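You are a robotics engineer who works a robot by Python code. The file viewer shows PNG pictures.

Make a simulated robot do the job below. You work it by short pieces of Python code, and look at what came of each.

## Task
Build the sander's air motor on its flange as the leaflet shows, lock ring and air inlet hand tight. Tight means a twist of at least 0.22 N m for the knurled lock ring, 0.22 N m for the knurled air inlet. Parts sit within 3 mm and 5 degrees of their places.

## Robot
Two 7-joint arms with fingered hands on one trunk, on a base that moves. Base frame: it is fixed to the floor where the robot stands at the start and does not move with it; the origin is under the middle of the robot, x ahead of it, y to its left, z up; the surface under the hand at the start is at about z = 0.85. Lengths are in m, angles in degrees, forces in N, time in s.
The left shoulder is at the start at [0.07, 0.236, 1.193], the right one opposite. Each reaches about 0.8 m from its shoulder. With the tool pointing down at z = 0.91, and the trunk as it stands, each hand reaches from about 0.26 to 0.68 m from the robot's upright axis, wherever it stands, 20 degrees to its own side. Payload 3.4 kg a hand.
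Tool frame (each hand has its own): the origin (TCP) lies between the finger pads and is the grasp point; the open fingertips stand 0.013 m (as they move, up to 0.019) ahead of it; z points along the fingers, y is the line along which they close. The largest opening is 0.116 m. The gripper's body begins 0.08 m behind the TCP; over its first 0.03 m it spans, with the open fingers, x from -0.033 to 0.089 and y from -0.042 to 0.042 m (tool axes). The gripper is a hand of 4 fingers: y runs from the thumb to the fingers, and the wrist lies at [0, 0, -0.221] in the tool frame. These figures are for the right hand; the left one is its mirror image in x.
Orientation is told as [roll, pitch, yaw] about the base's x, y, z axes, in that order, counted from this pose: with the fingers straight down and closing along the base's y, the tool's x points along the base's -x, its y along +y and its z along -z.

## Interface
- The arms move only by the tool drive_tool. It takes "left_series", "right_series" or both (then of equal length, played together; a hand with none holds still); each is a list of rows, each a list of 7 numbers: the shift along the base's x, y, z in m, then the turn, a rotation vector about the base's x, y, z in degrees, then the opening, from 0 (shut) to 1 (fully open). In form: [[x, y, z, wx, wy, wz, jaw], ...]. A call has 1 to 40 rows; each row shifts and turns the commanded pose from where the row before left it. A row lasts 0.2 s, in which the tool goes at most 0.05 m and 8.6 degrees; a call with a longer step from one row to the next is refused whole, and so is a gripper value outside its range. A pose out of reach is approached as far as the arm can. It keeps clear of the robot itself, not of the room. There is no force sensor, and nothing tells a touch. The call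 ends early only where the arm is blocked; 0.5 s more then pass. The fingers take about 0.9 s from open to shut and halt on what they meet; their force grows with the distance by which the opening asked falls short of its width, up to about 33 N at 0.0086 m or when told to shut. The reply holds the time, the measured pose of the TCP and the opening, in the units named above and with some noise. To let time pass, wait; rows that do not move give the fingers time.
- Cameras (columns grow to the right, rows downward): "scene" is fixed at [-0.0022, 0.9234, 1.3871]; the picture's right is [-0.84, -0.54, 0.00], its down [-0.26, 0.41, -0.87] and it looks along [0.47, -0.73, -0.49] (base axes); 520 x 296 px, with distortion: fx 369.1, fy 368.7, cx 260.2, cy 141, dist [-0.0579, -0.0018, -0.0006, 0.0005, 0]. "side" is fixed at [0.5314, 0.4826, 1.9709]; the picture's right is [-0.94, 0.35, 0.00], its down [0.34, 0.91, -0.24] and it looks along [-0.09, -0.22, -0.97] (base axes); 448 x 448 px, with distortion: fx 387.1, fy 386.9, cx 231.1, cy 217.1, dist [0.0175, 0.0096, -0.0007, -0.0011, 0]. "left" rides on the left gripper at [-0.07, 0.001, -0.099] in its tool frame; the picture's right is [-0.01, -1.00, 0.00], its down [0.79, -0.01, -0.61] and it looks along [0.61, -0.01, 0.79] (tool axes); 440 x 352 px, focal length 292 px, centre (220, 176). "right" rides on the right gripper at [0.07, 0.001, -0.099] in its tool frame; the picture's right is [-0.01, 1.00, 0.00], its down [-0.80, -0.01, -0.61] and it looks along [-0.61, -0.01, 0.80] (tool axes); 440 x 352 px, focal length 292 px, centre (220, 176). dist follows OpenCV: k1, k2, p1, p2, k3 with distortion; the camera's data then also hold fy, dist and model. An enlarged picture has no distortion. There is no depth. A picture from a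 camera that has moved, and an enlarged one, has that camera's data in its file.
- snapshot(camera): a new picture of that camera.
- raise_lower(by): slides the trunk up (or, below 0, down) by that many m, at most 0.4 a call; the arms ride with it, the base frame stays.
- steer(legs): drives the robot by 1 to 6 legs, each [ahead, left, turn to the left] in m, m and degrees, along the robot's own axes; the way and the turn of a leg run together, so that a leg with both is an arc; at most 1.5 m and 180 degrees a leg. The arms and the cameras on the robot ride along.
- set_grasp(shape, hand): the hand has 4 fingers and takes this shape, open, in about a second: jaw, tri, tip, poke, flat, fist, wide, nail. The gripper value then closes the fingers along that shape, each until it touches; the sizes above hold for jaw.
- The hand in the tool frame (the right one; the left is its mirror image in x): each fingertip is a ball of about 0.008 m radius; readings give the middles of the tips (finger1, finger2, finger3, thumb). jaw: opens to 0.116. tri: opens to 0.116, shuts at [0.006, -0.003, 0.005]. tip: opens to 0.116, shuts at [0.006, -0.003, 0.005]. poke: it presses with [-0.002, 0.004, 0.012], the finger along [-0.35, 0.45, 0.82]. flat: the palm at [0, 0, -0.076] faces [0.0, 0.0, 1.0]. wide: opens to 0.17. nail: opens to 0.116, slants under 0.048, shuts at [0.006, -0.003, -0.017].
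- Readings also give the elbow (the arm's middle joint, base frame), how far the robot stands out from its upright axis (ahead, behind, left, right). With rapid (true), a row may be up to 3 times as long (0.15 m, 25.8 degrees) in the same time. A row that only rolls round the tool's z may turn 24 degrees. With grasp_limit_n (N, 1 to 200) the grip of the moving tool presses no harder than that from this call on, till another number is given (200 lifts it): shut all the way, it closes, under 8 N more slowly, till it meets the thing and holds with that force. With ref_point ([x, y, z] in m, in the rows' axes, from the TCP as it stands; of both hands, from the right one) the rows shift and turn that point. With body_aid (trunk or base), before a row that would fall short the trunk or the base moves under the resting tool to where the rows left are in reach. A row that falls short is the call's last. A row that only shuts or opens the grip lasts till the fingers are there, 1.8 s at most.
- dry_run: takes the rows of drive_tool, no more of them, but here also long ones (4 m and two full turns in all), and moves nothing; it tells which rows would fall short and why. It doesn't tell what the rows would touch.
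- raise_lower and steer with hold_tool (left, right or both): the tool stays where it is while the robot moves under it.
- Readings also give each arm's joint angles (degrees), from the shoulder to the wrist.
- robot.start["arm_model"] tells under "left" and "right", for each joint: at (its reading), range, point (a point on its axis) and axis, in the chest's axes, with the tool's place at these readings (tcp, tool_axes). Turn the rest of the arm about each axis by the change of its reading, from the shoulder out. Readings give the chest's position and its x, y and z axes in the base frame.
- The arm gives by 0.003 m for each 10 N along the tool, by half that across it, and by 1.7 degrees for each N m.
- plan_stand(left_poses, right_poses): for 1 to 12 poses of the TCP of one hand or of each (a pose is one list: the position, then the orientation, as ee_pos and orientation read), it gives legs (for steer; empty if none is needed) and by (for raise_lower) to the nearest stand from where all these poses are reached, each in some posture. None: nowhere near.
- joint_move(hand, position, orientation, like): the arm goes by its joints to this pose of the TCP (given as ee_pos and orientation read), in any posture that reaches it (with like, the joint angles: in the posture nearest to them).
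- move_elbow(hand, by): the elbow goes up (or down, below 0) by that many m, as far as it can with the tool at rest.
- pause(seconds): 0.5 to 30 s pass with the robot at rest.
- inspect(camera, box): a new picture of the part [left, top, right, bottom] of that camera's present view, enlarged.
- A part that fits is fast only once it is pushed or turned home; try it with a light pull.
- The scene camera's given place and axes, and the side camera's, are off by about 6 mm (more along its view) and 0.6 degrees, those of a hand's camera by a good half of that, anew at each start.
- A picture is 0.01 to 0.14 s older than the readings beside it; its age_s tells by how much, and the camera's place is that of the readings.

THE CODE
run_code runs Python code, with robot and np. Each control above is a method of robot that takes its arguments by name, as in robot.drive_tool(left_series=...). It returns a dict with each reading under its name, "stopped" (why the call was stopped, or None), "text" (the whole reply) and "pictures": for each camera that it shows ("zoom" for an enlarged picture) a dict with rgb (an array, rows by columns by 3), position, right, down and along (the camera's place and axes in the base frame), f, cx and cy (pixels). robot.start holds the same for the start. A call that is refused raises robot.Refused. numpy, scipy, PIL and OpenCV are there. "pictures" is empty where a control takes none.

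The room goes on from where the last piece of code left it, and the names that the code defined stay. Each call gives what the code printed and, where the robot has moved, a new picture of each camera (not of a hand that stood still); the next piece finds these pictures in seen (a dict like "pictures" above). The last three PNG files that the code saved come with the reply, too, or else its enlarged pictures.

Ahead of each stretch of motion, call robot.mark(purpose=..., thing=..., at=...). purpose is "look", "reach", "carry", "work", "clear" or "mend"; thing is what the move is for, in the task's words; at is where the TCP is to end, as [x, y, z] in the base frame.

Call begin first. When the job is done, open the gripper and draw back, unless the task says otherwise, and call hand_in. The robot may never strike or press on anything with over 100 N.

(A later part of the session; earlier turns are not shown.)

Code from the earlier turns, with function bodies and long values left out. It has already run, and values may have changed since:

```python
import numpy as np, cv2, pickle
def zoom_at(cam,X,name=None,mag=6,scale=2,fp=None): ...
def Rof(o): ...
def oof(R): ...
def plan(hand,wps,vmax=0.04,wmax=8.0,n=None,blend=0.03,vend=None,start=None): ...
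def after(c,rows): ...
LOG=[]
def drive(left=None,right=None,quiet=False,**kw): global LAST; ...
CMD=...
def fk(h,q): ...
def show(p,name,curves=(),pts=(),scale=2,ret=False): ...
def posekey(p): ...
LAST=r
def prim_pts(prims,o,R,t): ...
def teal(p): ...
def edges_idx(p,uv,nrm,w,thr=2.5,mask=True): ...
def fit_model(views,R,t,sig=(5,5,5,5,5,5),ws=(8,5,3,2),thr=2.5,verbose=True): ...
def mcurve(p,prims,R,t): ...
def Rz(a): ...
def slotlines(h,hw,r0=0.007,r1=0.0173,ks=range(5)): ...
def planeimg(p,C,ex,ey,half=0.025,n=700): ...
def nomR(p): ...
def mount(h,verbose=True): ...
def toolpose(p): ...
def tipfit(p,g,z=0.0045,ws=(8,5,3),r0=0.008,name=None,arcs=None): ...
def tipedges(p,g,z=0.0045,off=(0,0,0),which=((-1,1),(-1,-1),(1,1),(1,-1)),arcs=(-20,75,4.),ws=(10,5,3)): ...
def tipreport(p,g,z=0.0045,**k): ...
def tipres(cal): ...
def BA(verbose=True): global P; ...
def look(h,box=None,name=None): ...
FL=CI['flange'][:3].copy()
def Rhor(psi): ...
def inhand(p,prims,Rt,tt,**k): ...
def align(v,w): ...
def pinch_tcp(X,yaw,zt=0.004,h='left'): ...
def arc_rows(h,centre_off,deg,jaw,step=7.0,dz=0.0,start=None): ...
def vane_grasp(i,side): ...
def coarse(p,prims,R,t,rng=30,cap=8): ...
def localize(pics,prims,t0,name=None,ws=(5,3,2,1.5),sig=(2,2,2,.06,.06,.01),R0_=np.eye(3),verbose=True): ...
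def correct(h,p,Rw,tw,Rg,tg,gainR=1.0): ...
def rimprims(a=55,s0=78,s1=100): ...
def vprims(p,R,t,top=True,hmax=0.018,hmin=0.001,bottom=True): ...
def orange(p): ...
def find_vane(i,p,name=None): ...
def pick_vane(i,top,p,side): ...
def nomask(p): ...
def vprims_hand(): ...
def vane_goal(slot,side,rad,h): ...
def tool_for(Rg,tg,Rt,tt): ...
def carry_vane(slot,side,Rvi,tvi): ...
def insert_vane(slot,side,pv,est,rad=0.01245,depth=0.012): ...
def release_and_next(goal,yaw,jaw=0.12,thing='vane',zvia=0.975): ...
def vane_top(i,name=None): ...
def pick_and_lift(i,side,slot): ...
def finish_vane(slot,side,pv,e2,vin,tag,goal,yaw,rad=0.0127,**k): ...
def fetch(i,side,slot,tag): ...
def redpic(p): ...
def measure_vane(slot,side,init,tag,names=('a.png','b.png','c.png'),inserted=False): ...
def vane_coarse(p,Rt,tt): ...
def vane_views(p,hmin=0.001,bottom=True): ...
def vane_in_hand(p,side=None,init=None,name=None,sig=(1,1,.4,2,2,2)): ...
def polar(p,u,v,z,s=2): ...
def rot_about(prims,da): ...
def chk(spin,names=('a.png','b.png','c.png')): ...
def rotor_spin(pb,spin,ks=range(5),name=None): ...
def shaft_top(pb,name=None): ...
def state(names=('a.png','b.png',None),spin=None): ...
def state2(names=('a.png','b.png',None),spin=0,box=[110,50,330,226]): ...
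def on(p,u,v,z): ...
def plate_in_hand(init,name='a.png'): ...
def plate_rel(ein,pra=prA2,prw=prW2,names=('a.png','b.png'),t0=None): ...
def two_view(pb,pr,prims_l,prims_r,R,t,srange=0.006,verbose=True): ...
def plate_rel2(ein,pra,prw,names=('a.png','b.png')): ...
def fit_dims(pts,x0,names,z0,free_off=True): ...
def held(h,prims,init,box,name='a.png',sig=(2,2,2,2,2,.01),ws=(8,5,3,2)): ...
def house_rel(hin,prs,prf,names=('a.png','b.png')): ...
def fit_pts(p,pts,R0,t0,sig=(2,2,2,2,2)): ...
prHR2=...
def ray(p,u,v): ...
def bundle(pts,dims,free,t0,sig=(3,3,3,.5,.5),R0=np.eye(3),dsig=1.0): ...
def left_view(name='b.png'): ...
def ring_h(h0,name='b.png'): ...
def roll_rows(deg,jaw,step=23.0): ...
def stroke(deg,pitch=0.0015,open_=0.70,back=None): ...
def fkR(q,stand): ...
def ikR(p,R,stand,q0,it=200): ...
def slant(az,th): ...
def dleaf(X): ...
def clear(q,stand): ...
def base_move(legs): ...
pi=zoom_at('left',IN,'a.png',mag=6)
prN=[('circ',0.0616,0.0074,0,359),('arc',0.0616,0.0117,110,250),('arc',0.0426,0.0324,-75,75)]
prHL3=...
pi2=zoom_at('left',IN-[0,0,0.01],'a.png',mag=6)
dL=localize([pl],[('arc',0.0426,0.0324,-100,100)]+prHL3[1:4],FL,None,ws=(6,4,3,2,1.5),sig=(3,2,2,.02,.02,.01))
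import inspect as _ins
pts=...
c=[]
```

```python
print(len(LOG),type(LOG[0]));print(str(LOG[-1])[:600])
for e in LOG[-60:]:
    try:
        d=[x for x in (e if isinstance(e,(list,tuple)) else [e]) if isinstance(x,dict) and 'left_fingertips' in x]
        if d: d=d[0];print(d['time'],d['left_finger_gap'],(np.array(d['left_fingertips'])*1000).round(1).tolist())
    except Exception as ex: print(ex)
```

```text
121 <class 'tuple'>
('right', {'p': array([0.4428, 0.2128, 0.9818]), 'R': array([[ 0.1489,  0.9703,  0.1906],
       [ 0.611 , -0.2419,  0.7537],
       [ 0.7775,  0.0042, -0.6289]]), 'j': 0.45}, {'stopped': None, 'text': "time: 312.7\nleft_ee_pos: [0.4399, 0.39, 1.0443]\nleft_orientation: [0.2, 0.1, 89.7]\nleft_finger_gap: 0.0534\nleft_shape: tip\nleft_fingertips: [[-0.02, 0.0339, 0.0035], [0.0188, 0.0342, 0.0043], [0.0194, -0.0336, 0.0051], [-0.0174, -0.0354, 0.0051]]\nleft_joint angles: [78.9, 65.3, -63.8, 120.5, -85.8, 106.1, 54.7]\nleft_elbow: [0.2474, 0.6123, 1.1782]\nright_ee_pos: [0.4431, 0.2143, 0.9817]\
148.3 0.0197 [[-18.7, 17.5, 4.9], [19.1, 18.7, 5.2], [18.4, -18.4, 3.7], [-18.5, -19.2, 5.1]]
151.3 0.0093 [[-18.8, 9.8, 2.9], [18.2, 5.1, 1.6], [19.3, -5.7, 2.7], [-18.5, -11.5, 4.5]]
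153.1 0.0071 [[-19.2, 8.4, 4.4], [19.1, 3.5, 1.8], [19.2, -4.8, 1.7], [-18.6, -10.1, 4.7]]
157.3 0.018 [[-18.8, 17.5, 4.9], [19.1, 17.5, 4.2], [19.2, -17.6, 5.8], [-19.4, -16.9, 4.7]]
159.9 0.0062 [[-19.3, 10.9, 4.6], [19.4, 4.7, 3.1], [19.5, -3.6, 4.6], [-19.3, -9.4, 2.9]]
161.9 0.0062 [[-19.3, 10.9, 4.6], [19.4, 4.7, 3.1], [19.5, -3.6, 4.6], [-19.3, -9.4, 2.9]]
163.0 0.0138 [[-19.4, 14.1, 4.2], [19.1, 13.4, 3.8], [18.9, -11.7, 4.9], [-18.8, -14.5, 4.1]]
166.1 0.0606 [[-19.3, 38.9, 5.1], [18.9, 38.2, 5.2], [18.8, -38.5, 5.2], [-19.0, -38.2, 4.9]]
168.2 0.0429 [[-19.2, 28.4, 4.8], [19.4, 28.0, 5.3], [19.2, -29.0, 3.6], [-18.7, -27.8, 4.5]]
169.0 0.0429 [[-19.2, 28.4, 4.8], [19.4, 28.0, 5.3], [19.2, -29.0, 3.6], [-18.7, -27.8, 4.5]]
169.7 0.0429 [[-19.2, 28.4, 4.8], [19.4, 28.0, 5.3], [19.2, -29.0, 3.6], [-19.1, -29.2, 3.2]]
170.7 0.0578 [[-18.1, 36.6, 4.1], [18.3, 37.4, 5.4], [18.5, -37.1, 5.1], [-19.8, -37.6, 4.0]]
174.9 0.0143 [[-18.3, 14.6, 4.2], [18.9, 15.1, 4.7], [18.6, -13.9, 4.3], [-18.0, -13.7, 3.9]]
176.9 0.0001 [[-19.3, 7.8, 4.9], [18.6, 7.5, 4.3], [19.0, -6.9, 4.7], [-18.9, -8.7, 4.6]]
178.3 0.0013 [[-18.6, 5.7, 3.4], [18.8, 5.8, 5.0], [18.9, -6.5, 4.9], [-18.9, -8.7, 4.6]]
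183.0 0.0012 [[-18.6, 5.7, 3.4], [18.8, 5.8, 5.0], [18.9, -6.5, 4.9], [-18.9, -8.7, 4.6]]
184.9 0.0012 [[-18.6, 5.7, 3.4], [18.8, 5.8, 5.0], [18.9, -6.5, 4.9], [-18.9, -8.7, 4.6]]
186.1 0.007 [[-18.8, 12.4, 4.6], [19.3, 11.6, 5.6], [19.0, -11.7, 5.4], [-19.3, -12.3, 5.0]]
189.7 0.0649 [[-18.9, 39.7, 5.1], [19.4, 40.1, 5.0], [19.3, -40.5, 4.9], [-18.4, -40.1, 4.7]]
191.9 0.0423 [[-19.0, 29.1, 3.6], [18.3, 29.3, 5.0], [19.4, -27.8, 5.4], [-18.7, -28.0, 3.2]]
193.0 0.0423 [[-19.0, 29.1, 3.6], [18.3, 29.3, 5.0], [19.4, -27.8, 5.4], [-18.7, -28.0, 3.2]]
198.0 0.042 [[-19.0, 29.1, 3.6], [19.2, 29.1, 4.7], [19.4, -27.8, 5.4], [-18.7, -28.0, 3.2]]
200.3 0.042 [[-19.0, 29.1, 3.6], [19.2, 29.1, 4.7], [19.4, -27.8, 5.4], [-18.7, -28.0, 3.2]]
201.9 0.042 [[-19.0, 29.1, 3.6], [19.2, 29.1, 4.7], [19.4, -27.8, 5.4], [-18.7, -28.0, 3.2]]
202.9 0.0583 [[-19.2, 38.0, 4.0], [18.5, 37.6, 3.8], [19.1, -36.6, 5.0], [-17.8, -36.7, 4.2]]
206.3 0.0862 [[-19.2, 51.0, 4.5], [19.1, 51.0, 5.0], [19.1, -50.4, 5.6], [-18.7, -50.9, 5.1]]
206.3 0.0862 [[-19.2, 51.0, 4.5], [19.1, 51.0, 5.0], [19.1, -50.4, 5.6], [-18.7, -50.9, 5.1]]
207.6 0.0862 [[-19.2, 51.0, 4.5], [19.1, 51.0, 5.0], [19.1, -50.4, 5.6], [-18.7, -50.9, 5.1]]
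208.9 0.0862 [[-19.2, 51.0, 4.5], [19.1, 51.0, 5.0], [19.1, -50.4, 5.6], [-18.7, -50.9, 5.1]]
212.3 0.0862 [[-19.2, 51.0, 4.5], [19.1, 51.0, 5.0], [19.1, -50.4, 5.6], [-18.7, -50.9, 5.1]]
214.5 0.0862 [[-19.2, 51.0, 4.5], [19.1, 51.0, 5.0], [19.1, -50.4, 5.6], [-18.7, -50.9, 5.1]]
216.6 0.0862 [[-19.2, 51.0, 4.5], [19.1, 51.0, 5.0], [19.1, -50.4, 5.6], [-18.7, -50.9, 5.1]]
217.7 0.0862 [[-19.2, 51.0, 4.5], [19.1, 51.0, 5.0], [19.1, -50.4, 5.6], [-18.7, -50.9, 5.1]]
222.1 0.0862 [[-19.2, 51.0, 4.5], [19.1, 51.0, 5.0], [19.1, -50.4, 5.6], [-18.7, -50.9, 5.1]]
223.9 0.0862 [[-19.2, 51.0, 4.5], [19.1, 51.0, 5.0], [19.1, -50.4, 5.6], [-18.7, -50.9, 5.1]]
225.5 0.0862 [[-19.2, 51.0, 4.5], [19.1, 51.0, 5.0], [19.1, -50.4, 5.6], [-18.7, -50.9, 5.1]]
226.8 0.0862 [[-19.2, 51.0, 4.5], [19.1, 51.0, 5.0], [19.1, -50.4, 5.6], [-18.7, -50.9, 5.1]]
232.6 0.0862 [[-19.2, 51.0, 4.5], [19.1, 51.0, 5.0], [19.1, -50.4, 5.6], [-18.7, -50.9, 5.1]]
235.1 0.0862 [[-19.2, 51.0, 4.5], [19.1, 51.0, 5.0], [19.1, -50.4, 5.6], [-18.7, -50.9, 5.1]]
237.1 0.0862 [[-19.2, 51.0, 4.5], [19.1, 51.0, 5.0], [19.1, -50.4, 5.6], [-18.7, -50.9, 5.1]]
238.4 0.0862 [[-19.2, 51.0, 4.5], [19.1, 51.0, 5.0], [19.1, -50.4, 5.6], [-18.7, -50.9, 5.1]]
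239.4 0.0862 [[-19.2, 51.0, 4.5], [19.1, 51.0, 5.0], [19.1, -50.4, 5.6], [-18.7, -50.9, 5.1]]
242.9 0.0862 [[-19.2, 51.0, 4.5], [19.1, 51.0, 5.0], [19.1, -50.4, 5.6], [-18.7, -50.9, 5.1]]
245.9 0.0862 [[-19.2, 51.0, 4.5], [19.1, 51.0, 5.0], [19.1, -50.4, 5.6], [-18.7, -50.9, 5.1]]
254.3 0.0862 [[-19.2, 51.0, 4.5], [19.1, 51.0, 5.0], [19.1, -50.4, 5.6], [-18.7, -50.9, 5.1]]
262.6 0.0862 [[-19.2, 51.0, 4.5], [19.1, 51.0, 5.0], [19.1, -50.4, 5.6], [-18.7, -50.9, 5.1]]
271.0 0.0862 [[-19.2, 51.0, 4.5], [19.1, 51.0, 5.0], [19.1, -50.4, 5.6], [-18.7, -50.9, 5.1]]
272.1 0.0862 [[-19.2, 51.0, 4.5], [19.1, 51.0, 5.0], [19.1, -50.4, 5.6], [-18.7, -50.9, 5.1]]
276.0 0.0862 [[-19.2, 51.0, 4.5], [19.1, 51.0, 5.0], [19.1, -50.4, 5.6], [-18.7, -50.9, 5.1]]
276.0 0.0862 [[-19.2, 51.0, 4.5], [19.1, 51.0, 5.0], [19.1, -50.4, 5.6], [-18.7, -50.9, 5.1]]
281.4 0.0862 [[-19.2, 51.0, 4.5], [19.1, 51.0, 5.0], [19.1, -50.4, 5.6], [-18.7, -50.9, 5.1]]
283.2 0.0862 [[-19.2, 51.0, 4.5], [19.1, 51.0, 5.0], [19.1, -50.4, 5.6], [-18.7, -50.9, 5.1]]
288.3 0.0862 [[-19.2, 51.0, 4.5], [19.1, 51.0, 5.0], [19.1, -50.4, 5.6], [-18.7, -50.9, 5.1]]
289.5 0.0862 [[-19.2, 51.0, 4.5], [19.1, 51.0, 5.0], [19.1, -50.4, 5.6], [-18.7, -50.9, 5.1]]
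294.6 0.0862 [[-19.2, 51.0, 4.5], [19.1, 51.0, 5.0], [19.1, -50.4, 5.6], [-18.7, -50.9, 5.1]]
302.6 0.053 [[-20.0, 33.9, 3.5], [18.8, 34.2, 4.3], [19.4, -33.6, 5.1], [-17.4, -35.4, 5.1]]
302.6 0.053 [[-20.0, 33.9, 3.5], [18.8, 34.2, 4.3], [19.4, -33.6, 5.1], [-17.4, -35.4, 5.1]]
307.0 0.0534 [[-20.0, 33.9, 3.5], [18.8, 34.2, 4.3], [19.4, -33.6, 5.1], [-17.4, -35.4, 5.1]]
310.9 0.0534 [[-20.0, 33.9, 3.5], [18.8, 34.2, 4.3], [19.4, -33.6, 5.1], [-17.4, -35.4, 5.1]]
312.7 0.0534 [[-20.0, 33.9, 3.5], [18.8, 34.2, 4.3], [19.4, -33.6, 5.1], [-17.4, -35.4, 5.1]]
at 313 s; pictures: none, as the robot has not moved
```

```python
for e in LOG[-75:]:
    if e[0]!='right': continue
    d=e[2];print(d['time'],e[1]['j'],d['right_finger_gap'],(np.array(d['right_fingertips'])*1000).round(1).tolist(), ((np.array(d['right_ee_pos'])-FL)*1000).round(1))
print('--- left early')
for e in LOG[:62]:
    if e[0]!='left': continue
    d=e[2];print(d['time'],round(e[1]['j'],2),d['left_finger_gap'],(np.array(d['left_fingertips'])*1000).round(1).tolist())
```

```text
[-19.4, -43.1, 5.0], [18.6, -42.0, 4.1]] [-0.8  1.3 34. ]
222.1 0.8 0.0922 [[18.3, 53.8, 5.6], [-19.0, 53.7, 5.4], [-19.9, -53.2, 3.8], [18.0, -54.4, 4.4]] [ 172.1 -453.6   -4. ]
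223.9 0.75 0.0876 [[19.2, 52.3, 4.7], [-19.6, 50.7, 5.1], [-19.3, -51.7, 4.6], [18.1, -50.4, 4.6]] [ 173.2 -452.6  -46.6]
225.5 0 0.0633 [[18.2, 42.1, 4.4], [-18.8, 41.1, 4.9], [-19.3, -39.1, 5.3], [18.8, -39.0, 3.7]] [ 174.2 -453.2  -45.4]
226.8 0 0.0633 [[18.2, 42.1, 4.4], [-18.8, 41.1, 4.9], [-19.3, -39.1, 5.3], [18.8, -39.0, 3.7]] [ 173.7 -452.2  -26.5]
232.6 0.0 0.063 [[19.7, 41.0, 3.7], [-18.8, 41.1, 4.9], [-19.3, -39.1, 5.3], [18.8, -39.0, 3.7]] [ 1.2  0.3 62.8]
235.1 0.0 0.063 [[19.7, 41.0, 3.7], [-19.1, 39.5, 4.2], [-19.3, -39.1, 5.3], [19.0, -40.3, 4.1]] [-1.4  0.4 36.2]
237.1 0.0 0.0629 [[19.7, 41.0, 3.7], [-19.1, 39.5, 4.2], [-19.3, -39.1, 5.3], [19.0, -40.3, 4.1]] [-1.5  2.4 15.6]
238.4 0 0.0629 [[19.7, 41.0, 3.7], [-18.5, 40.6, 3.9], [-19.3, -39.1, 5.3], [19.0, -39.9, 4.1]] [-0.5  0.3  9.4]
239.4 0 0.0627 [[19.7, 41.0, 3.7], [-18.7, 40.4, 4.2], [-19.3, -39.1, 5.3], [19.0, -39.9, 4.1]] [-0.6  0.3  8.9]
242.9 0 0.0629 [[19.7, 41.0, 3.7], [-18.7, 40.4, 4.2], [-19.3, -39.1, 5.3], [18.3, -40.7, 3.0]] [ 0.7 -2.5  9.9]
245.9 0 0.0627 [[19.7, 41.0, 3.7], [-18.7, 40.4, 4.2], [-19.3, -39.1, 5.3], [18.3, -40.7, 3.0]] [-2.4  0.4  8.6]
254.3 0 0.0631 [[19.7, 41.0, 3.7], [-19.1, 40.6, 5.0], [-19.3, -39.1, 5.3], [19.1, -40.0, 3.6]] [-2.   0.1  5.9]
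262.6 0 0.0637 [[18.7, 40.7, 4.9], [-19.1, 40.6, 5.0], [-19.3, -39.9, 4.9], [19.1, -40.0, 3.6]] [-1.5 -0.4  4.8]
271.0 0 0.064 [[18.4, 41.8, 5.0], [-19.0, 40.9, 5.2], [-18.8, -38.8, 5.4], [19.1, -40.0, 3.6]] [-1.5 -1.   4.3]
272.1 0.72 0.0829 [[18.7, 51.0, 5.5], [-19.1, 50.3, 3.8], [-19.2, -51.0, 3.7], [18.6, -50.0, 4.4]] [-0.3  0.7  4.7]
276.0 0.45 0.0522 [[19.0, 33.9, 5.3], [-19.6, 34.0, 4.2], [-19.2, -34.2, 3.4], [19.1, -34.0, 5.9]] [  86.2 -253.5   66.5]
281.4 0.45 0.0522 [[19.0, 33.9, 5.3], [-19.6, 34.0, 4.2], [-19.2, -34.2, 3.4], [19.1, -34.0, 5.9]] [366.7 -63.5  -2.4]
283.2 0.43 0.0506 [[18.9, 32.8, 5.0], [-18.9, 33.4, 4.3], [-19.0, -33.6, 4.5], [18.1, -32.4, 4.7]] [386.1 -26.6 -30.5]
288.3 0 0.0106 [[19.0, 7.2, 3.3], [-19.1, 26.2, 4.6], [-19.3, -23.8, 3.7], [19.4, -5.4, 4.1]] [386.2 -26.6 -30.6]
289.5 0 0.0106 [[19.0, 7.2, 3.3], [-19.1, 26.2, 4.6], [-19.3, -23.8, 3.7], [19.4, -5.4, 4.1]] [382.9 -36.6 -13.3]
294.6 0.0 0.0106 [[19.0, 7.2, 3.3], [-19.1, 26.2, 4.6], [-19.3, -23.8, 3.7], [19.4, -5.4, 4.1]] [ 257.5 -254.3   84.2]
302.6 0.0 0.0106 [[19.0, 7.2, 3.3], [-19.1, 26.2, 4.6], [-19.3, -23.8, 3.7], [19.4, -5.4, 4.1]] [ 2.8 10.8 94.1]
307.0 0.0 0.0106 [[19.0, 7.2, 3.3], [-19.1, 26.2, 4.6], [-19.3, -23.8, 3.7], [19.4, -5.4, 4.1]] [ 1.8  8.5 85.1]
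310.9 0.0 0.0106 [[19.0, 7.2, 3.3], [-19.1, 26.2, 4.6], [-19.3, -23.8, 3.7], [19.4, -5.4, 4.1]] [ 1.8  8.9 71.7]
312.7 0.45 0.052 [[19.4, 34.3, 4.9], [-19.4, 33.7, 3.6], [-19.3, -33.5, 3.5], [19.0, -34.1, 5.7]] [ 1.8  8.9 71.7]
--- left early
6.3 0.5 0.0574 [[-20.0, 35.9, 3.9], [18.2, 35.5, 3.9], [19.4, -37.5, 4.0], [-19.6, -36.9, 5.8]]
7.9 0.42 0.0491 [[-19.4, 32.0, 3.5], [18.9, 32.3, 4.1], [18.5, -32.0, 3.7], [-18.7, -33.7, 3.9]]
10.0 0.0 0.0158 [[-18.4, 15.4, 3.8], [19.3, 13.2, 3.8], [18.6, -13.1, 3.1], [-18.9, -15.3, 3.3]]
11.9 0.0 0.0151 [[-18.7, 15.1, 4.4], [18.4, 12.4, 2.8], [18.6, -12.6, 3.3], [-19.5, -13.5, 3.6]]
17.2 0.0 0.0 [[-18.0, 5.0, 3.9], [18.6, 5.1, 4.1], [19.0, -5.5, 4.1], [-18.8, -4.9, 4.3]]
18.6 0.0 0.0 [[-18.0, 5.0, 3.9], [18.6, 5.1, 4.1], [19.0, -5.5, 4.1], [-18.8, -4.9, 4.3]]
20.9 0.45 0.0543 [[-18.8, 35.5, 4.1], [18.9, 34.2, 4.9], [18.5, -35.0, 5.0], [-18.8, -35.5, 4.2]]
23.6 0.38 0.0451 [[-19.1, 29.6, 4.1], [19.2, 29.9, 4.5], [19.1, -29.6, 4.5], [-18.7, -31.0, 3.7]]
25.0 0.37 0.0435 [[-18.6, 29.3, 4.7], [20.1, 28.6, 5.1], [19.1, -29.6, 4.5], [-19.2, -30.0, 4.2]]
27.5 0.0 0.0192 [[-19.3, 10.1, 3.8], [18.8, 21.9, 3.7], [19.0, -24.8, 3.6], [-19.0, -11.3, 2.4]]
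29.0 0.0 0.0192 [[-19.3, 10.1, 3.8], [18.8, 21.9, 3.7], [19.0, -24.8, 3.6], [-19.0, -11.3, 2.4]]
34.5 0.0 0.019 [[-19.0, 9.1, 3.9], [18.8, 21.9, 3.7], [19.0, -22.5, 4.5], [-19.1, -11.5, 3.1]]
36.7 0.0 0.019 [[-19.0, 9.1, 3.9], [18.8, 21.9, 3.7], [19.0, -22.5, 4.5], [-19.1, -11.5, 3.1]]
37.9 0.42 0.0494 [[-19.8, 32.3, 3.6], [18.9, 32.9, 3.7], [18.9, -34.2, 3.8], [-19.9, -32.4, 4.2]]
41.6 0.22 0.0249 [[-19.5, 21.6, 5.5], [19.3, 21.0, 4.7], [18.5, -19.9, 5.6], [-19.0, -21.5, 5.1]]
45.3 0.0 0.005 [[-20.0, 11.0, 5.1], [19.5, 5.2, 3.8], [19.4, -5.8, 4.2], [-19.3, -12.7, 3.9]]
46.4 0.0 0.005 [[-20.0, 11.0, 5.1], [19.5, 5.2, 3.8], [19.4, -5.8, 4.2], [-19.3, -12.7, 3.9]]
51.0 0.12 0.0131 [[-18.7, 14.5, 5.3], [18.6, 15.3, 5.5], [18.7, -15.5, 5.5], [-18.6, -14.7, 5.0]]
71.9 0.0 0.0028 [[-18.8, 7.0, 2.7], [19.0, 6.2, 3.5], [19.1, -6.5, 4.0], [-18.0, -8.4, 3.2]]
73.3 0.0 0.0022 [[-18.8, 7.0, 2.7], [19.2, 5.7, 5.1], [19.1, -5.5, 5.2], [-18.0, -8.4, 3.2]]
76.8 0.0 0.0022 [[-18.8, 7.0, 2.7], [19.2, 5.7, 5.1], [18.4, -4.8, 5.2], [-18.0, -8.4, 3.2]]
78.7 0.0 0.0022 [[-18.8, 7.0, 2.7], [19.2, 5.7, 5.1], [18.4, -4.8, 5.2], [-18.0, -8.4, 3.2]]
79.8 0.07 0.0075 [[-18.9, 11.9, 4.3], [19.3, 11.4, 5.0], [18.6, -12.1, 4.8], [-17.5, -12.3, 4.7]]
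83.8 0.12 0.0126 [[-19.5, 15.3, 4.9], [19.8, 13.2, 4.3], [19.2, -14.9, 4.6], [-18.0, -14.4, 4.6]]
85.9 0.0 0.0007 [[-17.9, 7.3, 4.3], [19.2, 6.0, 4.4], [19.2, -5.7, 3.8], [-18.1, -7.1, 4.5]]
87.6 0.0 0.0006 [[-17.9, 7.3, 4.3], [19.1, 4.7, 3.9], [19.2, -5.7, 3.8], [-17.7, -7.6, 3.7]]
90.8 0.0 0.0005 [[-17.9, 7.3, 4.3], [19.1, 4.7, 3.9], [19.2, -5.7, 3.8], [-17.7, -7.6, 3.7]]
92.7 0.0 0.0 [[-18.3, 7.5, 5.2], [19.1, 4.7, 3.9], [19.2, -5.7, 3.8], [-17.7, -7.6, 3.7]]
93.7 0.07 0.0074 [[-19.3, 11.9, 4.8], [18.6, 10.6, 3.6], [18.6, -11.3, 4.3], [-18.0, -12.0, 5.7]]
97.2 0.12 0.0125 [[-19.1, 15.1, 4.8], [18.7, 14.9, 4.6], [19.3, -15.1, 4.9], [-17.9, -14.6, 5.5]]
99.3 0.0 0.0 [[-19.0, 8.4, 5.2], [18.9, 6.7, 4.1], [18.8, -5.3, 4.0], [-19.4, -7.0, 4.0]]
100.7 0.0 0.0 [[-19.0, 8.4, 5.2], [18.9, 6.7, 4.1], [18.8, -5.3, 4.0], [-18.1, -6.8, 5.1]]
105.0 0.0 0.0 [[-19.0, 8.4, 5.2], [18.9, 6.7, 4.1], [18.8, -5.3, 4.0], [-18.7, -7.3, 5.6]]
107.3 0.0 0.0 [[-19.0, 8.4, 5.2], [18.9, 6.7, 4.1], [18.8, -5.3, 4.0], [-18.7, -7.3, 5.6]]
108.5 0.07 0.0072 [[-19.2, 12.0, 5.2], [19.0, 11.1, 4.2], [19.5, -12.4, 5.2], [-18.4, -11.8, 5.2]]
112.6 0.12 0.0128 [[-18.7, 13.8, 4.7], [19.2, 14.3, 3.7], [18.2, -14.6, 5.0], [-18.5, -13.6, 5.5]]
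114.8 0.0 0.0 [[-19.1, 9.1, 5.2], [18.1, 6.3, 3.6], [19.1, -4.9, 4.0], [-17.7, -6.1, 5.1]]
116.4 0.0 0.0 [[-19.1, 9.1, 5.2], [18.6, 5.9, 4.7], [19.1, -4.9, 4.0], [-17.7, -6.1, 5.1]]
120.9 0.0 0.0 [[-18.3, 7.8, 5.1], [18.6, 5.9, 4.7], [19.1, -4.9, 4.0], [-18.3, -5.7, 4.4]]
123.0 0.0 0.0 [[-18.7, 8.4, 4.8], [18.6, 5.9, 4.7], [19.1, -4.9, 4.0], [-18.3, -5.7, 4.4]]
124.0 0.07 0.008 [[-19.2, 11.9, 5.7], [18.6, 10.7, 4.0], [18.9, -10.9, 4.2], [-17.9, -12.1, 5.9]]
125.3 0.19 0.0221 [[-19.2, 19.3, 5.7], [18.8, 19.3, 4.3], [18.9, -19.6, 3.9], [-19.1, -19.0, 5.1]]
129.1 0.0 0.0103 [[-19.3, 9.2, 3.4], [18.9, 6.4, 1.3], [18.6, -6.2, 2.0], [-17.6, -11.6, 2.5]]
130.6 0.19 0.0215 [[-19.2, 17.6, 5.2], [18.8, 17.6, 3.8], [19.3, -18.5, 4.0], [-17.6, -19.2, 5.6]]
131.6 0 0.0111 [[-19.6, 11.2, 3.4], [18.9, 5.1, 1.5], [19.5, -5.6, 1.1], [-17.7, -11.1, 2.8]]
133.4 0 0.0096 [[-19.1, 11.4, 4.1], [19.5, 6.5, 2.0], [18.8, -6.3, 2.1], [-17.6, -11.9, 4.4]]
134.8 0 0.0084 [[-19.1, 11.4, 4.1], [19.4, 4.6, 1.8], [18.9, -4.6, 2.0], [-17.8, -11.0, 3.9]]
136.9 0 0.0093 [[-19.2, 9.4, 3.2], [19.7, 5.1, 1.6], [19.2, -5.3, 1.2], [-19.2, -9.7, 2.6]]
138.3 0.19 0.0219 [[-19.7, 17.3, 3.8], [19.1, 17.8, 3.2], [19.0, -18.2, 4.0], [-17.9, -18.5, 3.7]]
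140.4 0.17 0.0198 [[-19.3, 18.4, 4.9], [19.1, 17.8, 3.2], [19.6, -17.8, 4.7], [-17.8, -17.9, 4.8]]
142.8 0 0.0124 [[-19.1, 10.6, 2.8], [19.0, 5.8, 1.2], [19.5, -4.8, 1.4], [-17.6, -11.3, 3.2]]
144.6 0 0.0128 [[-19.1, 10.6, 2.8], [19.6, 5.0, 0.4], [18.6, -4.1, 1.6], [-18.0, -10.1, 2.1]]
148.3 0.17 0.0197 [[-18.7, 17.5, 4.9], [19.1, 18.7, 5.2], [18.4, -18.4, 3.7], [-18.5, -19.2, 5.1]]
at 313 s; pictures: none, as the robot has not moved
```

```python
IN=np.array([0.4366,0.4104,0.8637])
offL=np.array([0.0016,-0.0007,0.0007])
Pg=pinch_tcp(IN+[0,0,0.0087],90,zt=0.0045)+offL;print(Pg)
Rr=CMD['right']['R'];p0=CMD['right']['p']
wr=[(p0-0.06*Rr[:,2],Rr,0.55),(np.array([0.405,0.0,1.05]),slant(76,80),0.75)]
rr=plan('right',wr,vmax=0.035,wmax=7)
wl=[(Pg+[0,0,0.05],90,0.43),(Pg,90,0.43)]
rl=plan('left',wl,vmax=0.03)
n=max(len(rr),len(rl))+1
rr=plan('right',wr,n=n);rl=plan('left',wl,n=n)
print(n);print(np.array(rr).round(4));print(np.array(rl).round(4))
d=robot.dry_run(left_series=rl,right_series=rr);print(d['text'])
```

```text
[0.4382 0.3907 0.8776]
10
[[-0.0014 -0.0054  0.0045  0.     -0.     -0.      0.462 ]
 [-0.0041 -0.0163  0.0136  0.     -0.     -0.      0.4981]
 [-0.0054 -0.0237  0.0155  1.1005 -0.2648  0.0023  0.5438]
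 [-0.0048 -0.0269  0.009   3.4743 -0.8361  0.0073  0.5824]
 [-0.0044 -0.0281  0.0051  4.7099 -1.1334  0.0099  0.6159]
 [-0.0044 -0.0281  0.0051  4.7206 -1.136   0.0099  0.6494]
 [-0.0044 -0.0281  0.0051  4.7206 -1.136   0.0099  0.683 ]
 [-0.0044 -0.0281  0.0051  4.7206 -1.136   0.0099  0.7165]
 [-0.0033 -0.0211  0.0038  3.5405 -0.852   0.0074  0.7416]
 [-0.0011 -0.007   0.0013  1.1802 -0.284   0.0025  0.75  ]]
[[-0.0001 -0.     -0.0052  0.      0.      0.      0.4587]
 [-0.0004 -0.     -0.0157  0.      0.      0.      0.4547]
 [-0.0005 -0.0001 -0.0209  0.      0.      0.      0.4493]
 [-0.0005 -0.0001 -0.0209  0.      0.      0.      0.444 ]
 [-0.0005 -0.0001 -0.0209  0.      0.      0.      0.4386]
 [-0.0004 -0.     -0.0209  0.      0.      0.      0.4338]
 [-0.0003 -0.     -0.0209  0.      0.      0.      0.4308]
 [-0.0001 -0.     -0.0209  0.      0.      0.      0.43  ]
 [ 0.      0.     -0.0157  0.     -0.      0.      0.43  ]
 [ 0.      0.     -0.0052  0.     -0.      0.      0.43  ]]
every row is in reach
left fingertips at the last pose, as now bent (base frame): [[0.403, 0.409, 0.873], [0.402, 0.371, 0.873], [0.47, 0.371, 0.872], [0.472, 0.408, 0.872]]
right fingertips at the last pose, as now bent (base frame): [[0.44, 0.001, 1.067], [0.438, -0.006, 1.03], [0.372, 0.011, 1.03], [0.374, 0.018, 1.068]]
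at 313 s; pictures: scene, side
```

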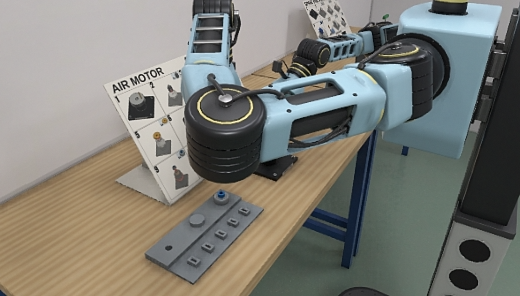

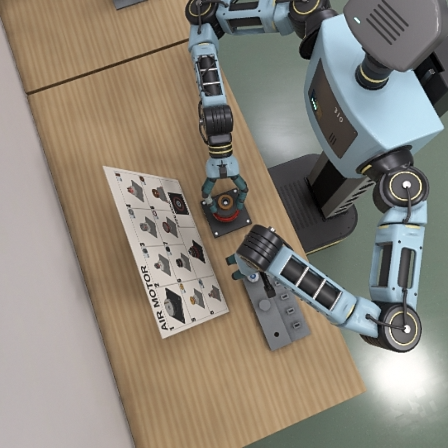

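```python
robot.mark(purpose='reach',thing='air inlet',at=[float(x) for x in Pg])
r=drive(left=rl,right=rr)
prI=[('circ',0.0214,0.00796,0,359),('circ',0.01403,0.0155,0,359)]
pg=look('left',[110,60,330,236],'a.png')
R_,t_=toolpose(pg);print(t_,oof(R_))
t1=IN.copy()
Re,te=fit_model([(pg,prI)],np.eye(3),coarse(pg,prI,np.eye(3),t1),sig=(3,3,3,.05,.05,.01),ws=(6,4,2,1.5))
print('inlet in tool',(R_.T@(te-t_)*1000).round(2))
show(pg,'a.png',[mcurve(pg,prI,Re,te)])
pr_=zoom_at('right',FL+[0,0,0.05],'b.png',mag=4)
```

```text
left t 317.8 cmd [0.4382 0.3907 0.8776] [-0.  0. 90.] 0.43 | read [0.4367, 0.3904, 0.8778] [0.2, 0.1, 89.7] gap 0.0508 q [71.1, 67.5, -83.4, 120.7, -101.7, 84.3, 53.3]
right t 317.8 cmd [0.405 0.    1.05 ] [   0.   80. -104.] 0.75 | read [0.4056, 0.0013, 1.049] [-2.5, 80.1, -106.6] gap 0.0875 q [108.0, 97.0, -126.1, 133.3, 164.9, -37.1, -6.0]
[0.4367 0.3882 0.877 ] [ 0.0056  0.1682 89.5983]
t [436.87 409.51 865.9 ] axis tilt(x,y) [-0.  0.] spin 0.0 n 70 / 86 rms 0.34 sd [0.04 0.09 0.18] [0.05 0.05 0.01]
inlet in tool [-21.39  -0.02  11.09]
at 318 s; pictures: scene, right, left, side, a.png, b.png
```

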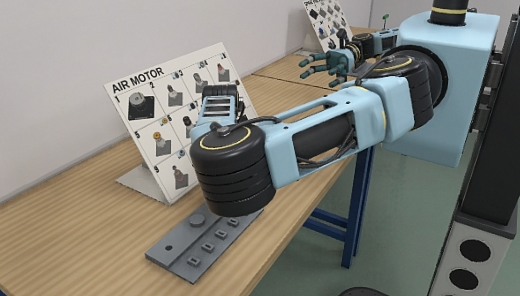

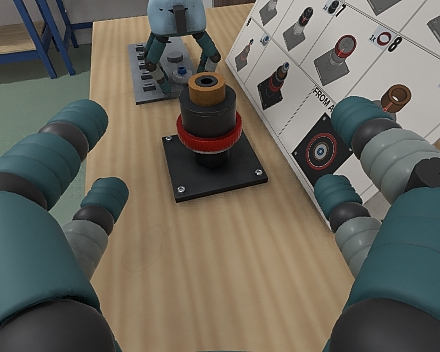

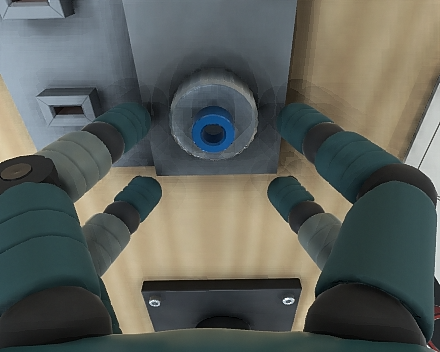

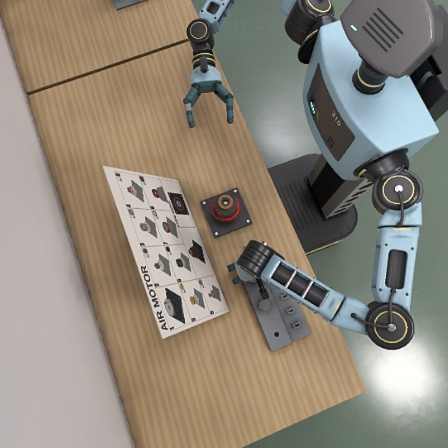

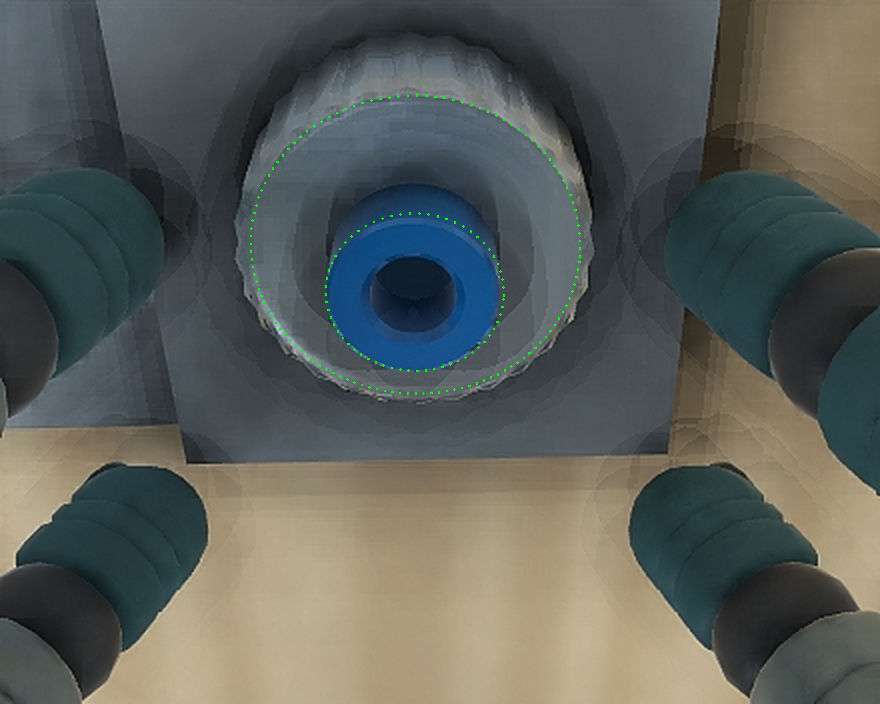

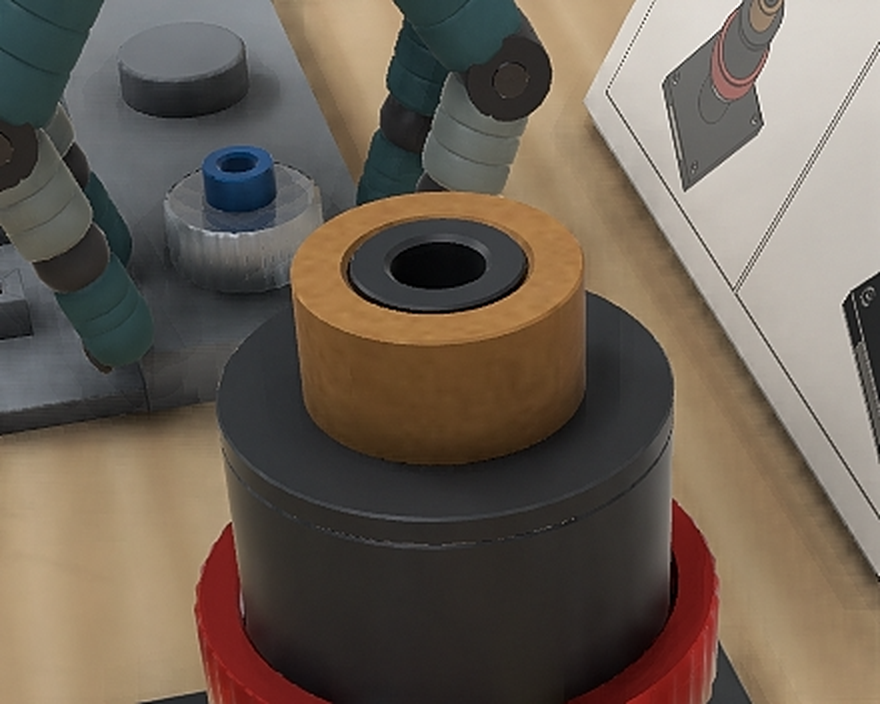

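```python
DI=dict(rb=7.96,hb=21.39,rf=15.5,hk=14.03,rk=17.5,hc=12.9)
pts=[(pg,415,33,'rk',None),(pg,236,245,'rk','hc'),(pg,594,245,'rk','hc'),(pg,415,403,'rk','hc'),(pg,415,101,'rf','hk'),(pg,252,250,'rf','hk'),(pg,580,250,'rf','hk'),(pg,415,393,'rf','hk'),
(pg,415,218,'rb','hb'),(pg,415,371,'rb','hb'),(pg,328,292,'rb','hb'),(pg,502,292,'rb','hb'),(pg,415,183,'rb','hk')]
Rb,tb,_=bundle(pts,DI,[],IN,sig=(3,3,3,.3,.3))
print(tb, (R_.T@(tb-t_)*1000).round(2))
tips=np.array(LAST['left_fingertips'])
show(pg,'a.png',[mcurve(pg,prI+[('circ',0,0.0175,0,359)],Rb,tb)],pts=[t_+R_@x for x in [[-0.019,0.033,0.0045],[-0.019,-0.033,0.0045],[0.019,0.033,0.0045],[0.019,-0.033,0.0045]]])
```

```text
t-FL [ -4.51 202.75 -46.21] axis [0.03 0.09] {'rb': 7.96, 'hb': 21.39, 'rf': 15.5, 'hk': 14.03, 'rk': 17.5, 'hc': 12.9} res [-0.2 -0.1 -0.2 -0.   0.1  0.2  0.3 -0.1 -0.  -0.  -0.   0.  -0. ]
[0.4368 0.4081 0.8638] [-19.99   0.05  13.2 ]
Traceback (most recent call last):
  File "code193", line 7, in <module>
    show(pg,'a.png',[mcurve(pg,prI+[('circ',0,0.0175,0,359)],Rb,tb)],pts=[t_+R_@x for x in [[-0.019,0.033,0.0045],[-0.019,-0.033,0.0045],[0.019,0.033,0.0045],[0.019,-0.033,0.0045]]])
    ~~~~^^^^^^^^^^^^^^^^^^^^^^^^^^^^^^^^^^^^^^^^^^^^^^^^^^^^^^^^^^^^^^^^^^^^^^^^^^^^^^^^^^^^^^^^^^^^^^^^^^^^^^^^^^^^^^^^^^^^^^^^^^^^^^^^^^^^^^^^^^^^^^^^^^^^^^^^^^^^^^^^^^^^^^^^^^^^^^
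TypeError: cannot unpack non-iterable numpy.float64 object
at 318 s; pictures: none, as the robot has not moved
```

```python
r=drive(left=[[0,0.0009,0,0,0,0,0.37],[0,0,0,0,0,0,0]],grasp_limit_n=12)
print((np.array(LAST['left_fingertips'])*1000).round(1))
prI=[('circ',0.0214,0.00796,20,340),('arc',0.01403,0.0155,0,359)]
pg2=look('left',[110,60,330,236],'a.png')
```

```text
left t 321.1 cmd [0.4382 0.3916 0.8776] [-0.  0. 90.] 0 | read [0.4365, 0.3909, 0.8777] [0.3, 0.1, 89.7] gap 0.0212 q [71.0, 67.5, -83.4, 120.6, -101.7, 84.2, 53.2]
[[-19.1  20.6   4.2]
 [ 19.2   6.2   3.5]
 [ 19.   -4.7   4. ]
 [-18.3 -23.5   4. ]]
at 321 s; pictures: scene, left, side, a.png
```

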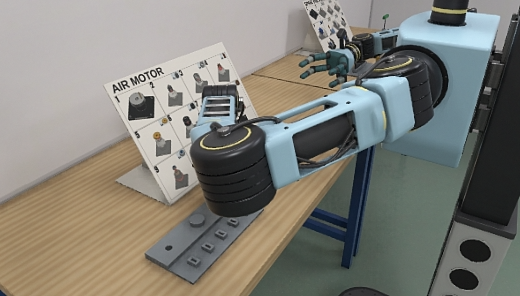

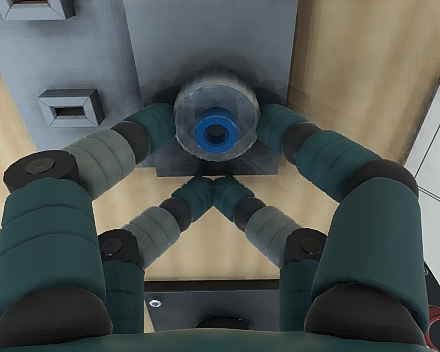

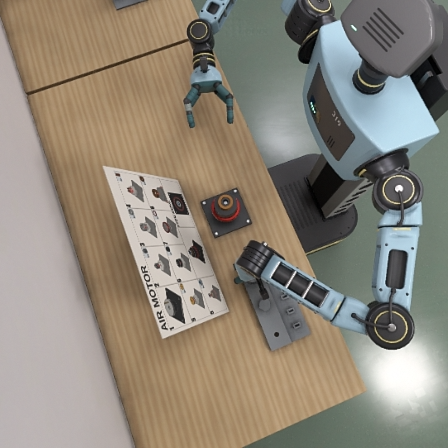

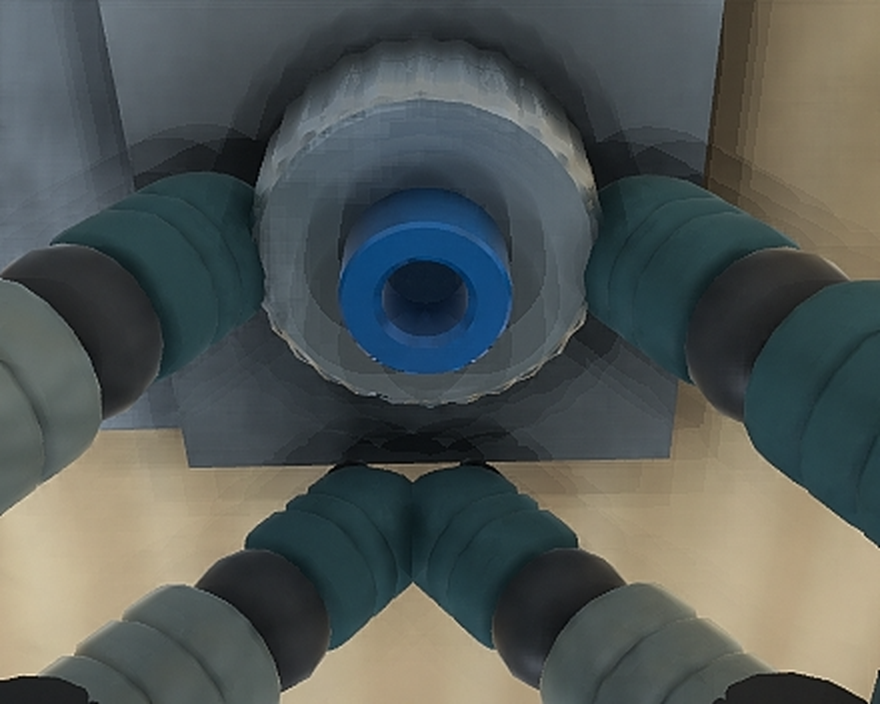

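```python
tin=np.array([-0.0191,-0.0010,0.0132])
R175=Rof([0,0,175])
Ph=FL+[0,0,0.082]-R175@tin+np.array([0.0015,-0.0003,0.0007]);print(Ph)
p0=CMD['left']['p'].copy()
rows=[[0,0,0.003,0,0,0,0],[0,0,0.007,0,0,0,0],[0,0,0.012,0,0,0,0]]
st=after(CMD['left'],rows)
wl=[(p0+[0,0,0.06],90,0),(np.array([0.445,0.32,1.015]),125,0),(Ph+[0,0,0.008],175,0),(Ph,175,0)]
r2=plan('left',wl,vmax=0.024,wmax=7.5,start=st,blend=0.03)
rows=rows+r2;print(len(rows));print(np.array(rows).round(4))
d=robot.dry_run(left_series=rows);print(d['text'])
```

```text
[0.4617 0.2024 1.0059]
18
[[ 0.      0.      0.003   0.      0.      0.      0.    ]
 [ 0.      0.      0.007   0.      0.      0.      0.    ]
 [ 0.      0.      0.012   0.      0.      0.      0.    ]
 [ 0.      0.      0.006  -0.      0.     -0.      0.    ]
 [ 0.     -0.0003  0.0179 -0.      0.      0.1693  0.    ]
 [ 0.0008 -0.0088  0.022  -0.      0.      4.3204  0.    ]
 [ 0.0014 -0.0148  0.018  -0.      0.      7.2179  0.    ]
 [ 0.0015 -0.0153  0.0165 -0.      0.      7.4679  0.    ]
 [ 0.0015 -0.0153  0.0163 -0.      0.      7.4679  0.    ]
 [ 0.0018 -0.016   0.0115 -0.      0.      7.4679  0.    ]
 [ 0.0021 -0.0168  0.0057 -0.      0.      7.4679  0.    ]
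 [ 0.0024 -0.0174  0.0012 -0.      0.      7.4679  0.    ]
 [ 0.0025 -0.0176 -0.0002 -0.      0.      7.4679  0.    ]
 [ 0.0025 -0.0176 -0.0002 -0.      0.      7.4679  0.    ]
 [ 0.0025 -0.0176 -0.0002 -0.      0.      7.4679  0.    ]
 [ 0.0025 -0.0176 -0.0005 -0.      0.      7.4679  0.    ]
 [ 0.0019 -0.0132 -0.0024 -0.      0.      5.601   0.    ]
 [ 0.0002 -0.0011 -0.0054 -0.      0.      0.48    0.    ]]
every row is in reach
left fingertips at the last pose, as now bent (base frame): [[0.439, 0.183, 1.001], [0.479, 0.194, 1.001], [0.48, 0.205, 1.001], [0.444, 0.226, 1.001]]
at 321 s; pictures: scene, side
```

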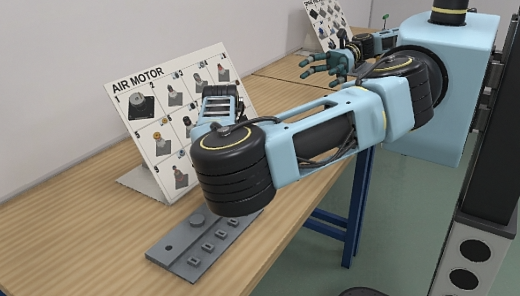

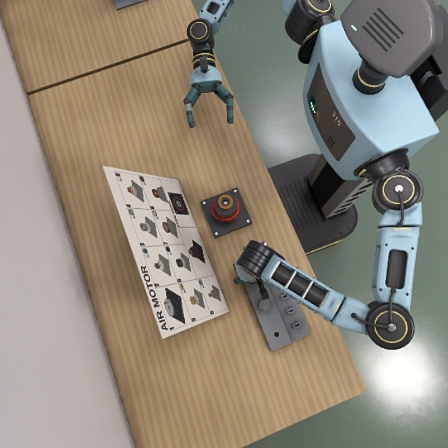

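```python
a=np.array(rows);s=a[:5].sum(0)
rows2=[[0,0,0.003,0,0,0,0],[0,0,0.008,0,0,0,0],[0,0,0.015,0,0,0,0],[float(s[0]),float(s[1]),float(s[2]-0.026),0,0,float(s[5]),0]]+rows[5:]
robot.mark(purpose='carry',thing='air inlet',at=[float(x) for x in Ph-[0,0,0.014]])
r=drive(left=rows2,grasp_limit_n=12)
print((np.array(LAST['left_fingertips'])*1000).round(1))
pa=look('left',[110,40,330,216],'a.png')
pr_=zoom_at('right',FL+[0,0,0.07],'b.png',mag=5)
```

```text
left t 325.7 cmd [0.4617 0.2024 1.0059] [  0.   0. 175.] 0.0 | read [0.4588, 0.2016, 1.0059] [0.1, 0.3, 174.8] gap 0.0202 q [88.2, 30.0, -78.3, 106.5, -88.9, 100.5, 161.4]
[[-18.7  20.4   4.1]
 [ 19.2   6.2   3.5]
 [ 18.7  -4.9   4. ]
 [-17.7 -23.5   4.5]]
at 326 s; pictures: scene, left, side, a.png, b.png
```

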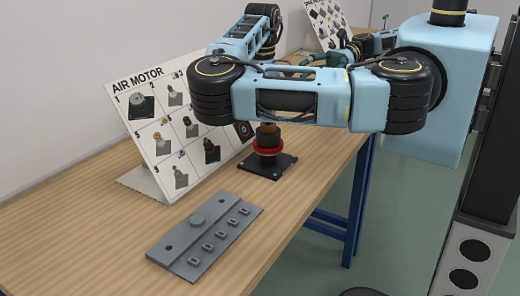

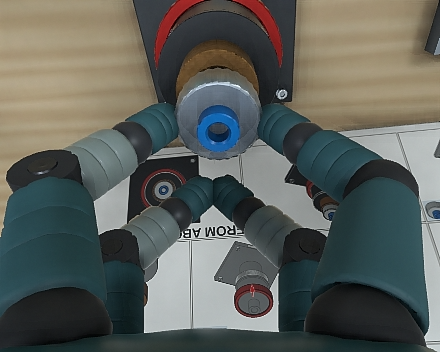

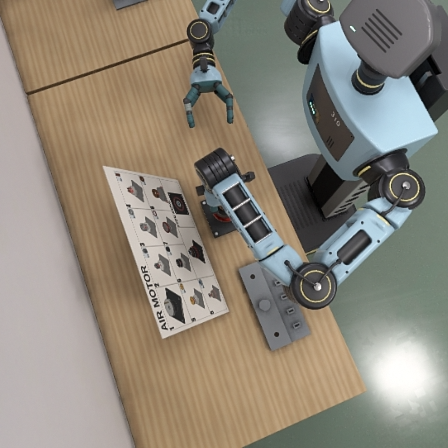

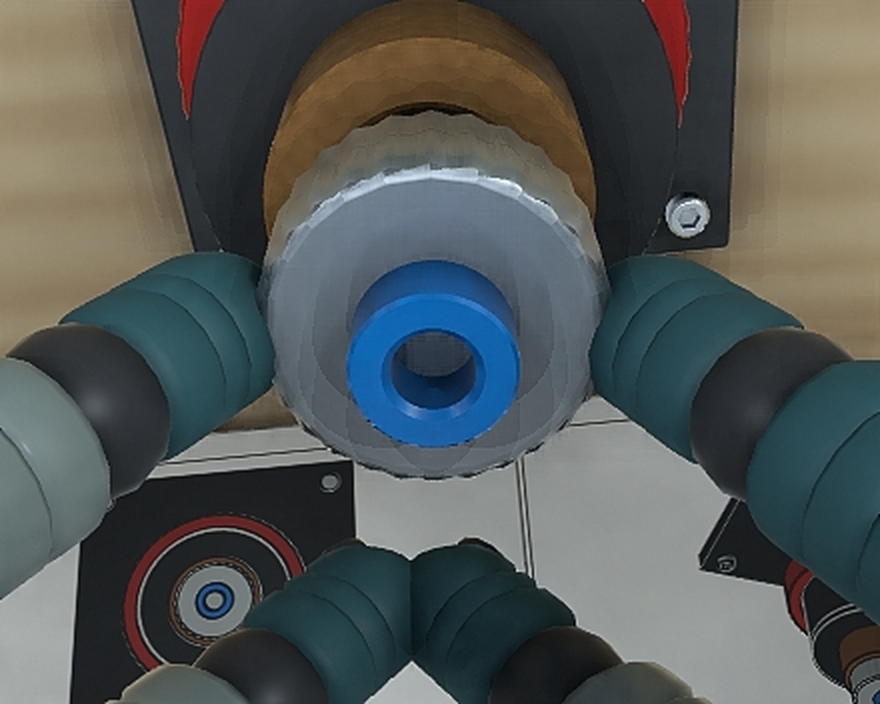

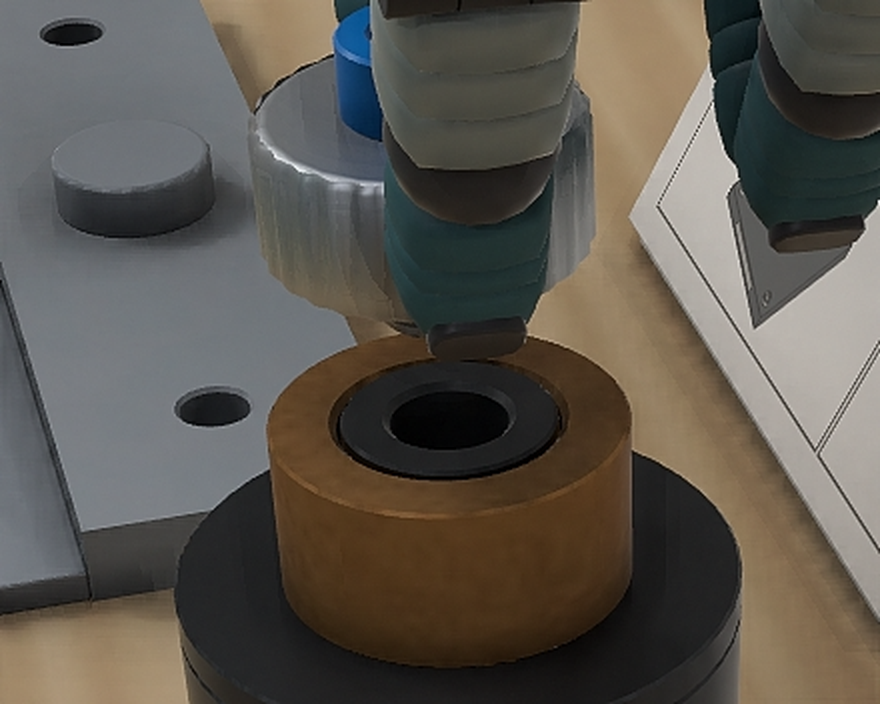

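```python
prHR3=[('arc',0.0426,0.0324,-125,125),('circ',0.0616,0.0074,0,359),('arc',0.0616,0.0117,-80,80),('arc',0.0378,0.0324,-60,60)]
pr_=zoom_at('right',FL+[0,0,0.06],None,mag=4)
dR=localize([pr_],prHR3,FL,'b.png')
pa=look('left',[100,0,340,192])
prHL4=[('arc',0.0426,0.0324,-100,100),('arc',0.0094,0.0326,-30,30)]
prHL4=[('arc',0.0426,0.0324,-100,100)]
show(pa,'a.png',[mcurve(pa,prHL4+[('arc',0.061,0.02,-90,90),('arc',0.043,0.02,-60,60)],np.eye(3),FL)])
show(pr_,'c.png')
```

```text
t [442.28 205.3  910.29] axis tilt(x,y) [0.   0.01] spin -0.0 n 150 / 165 rms 0.29 sd [0.07 0.26 0.16] [0.05 0.05 0.01]
  dpose [-0.98  0.03 -0.33] [ 0.01 -0.   -0.  ]
at 326 s; pictures: b.png, a.png, c.png
```

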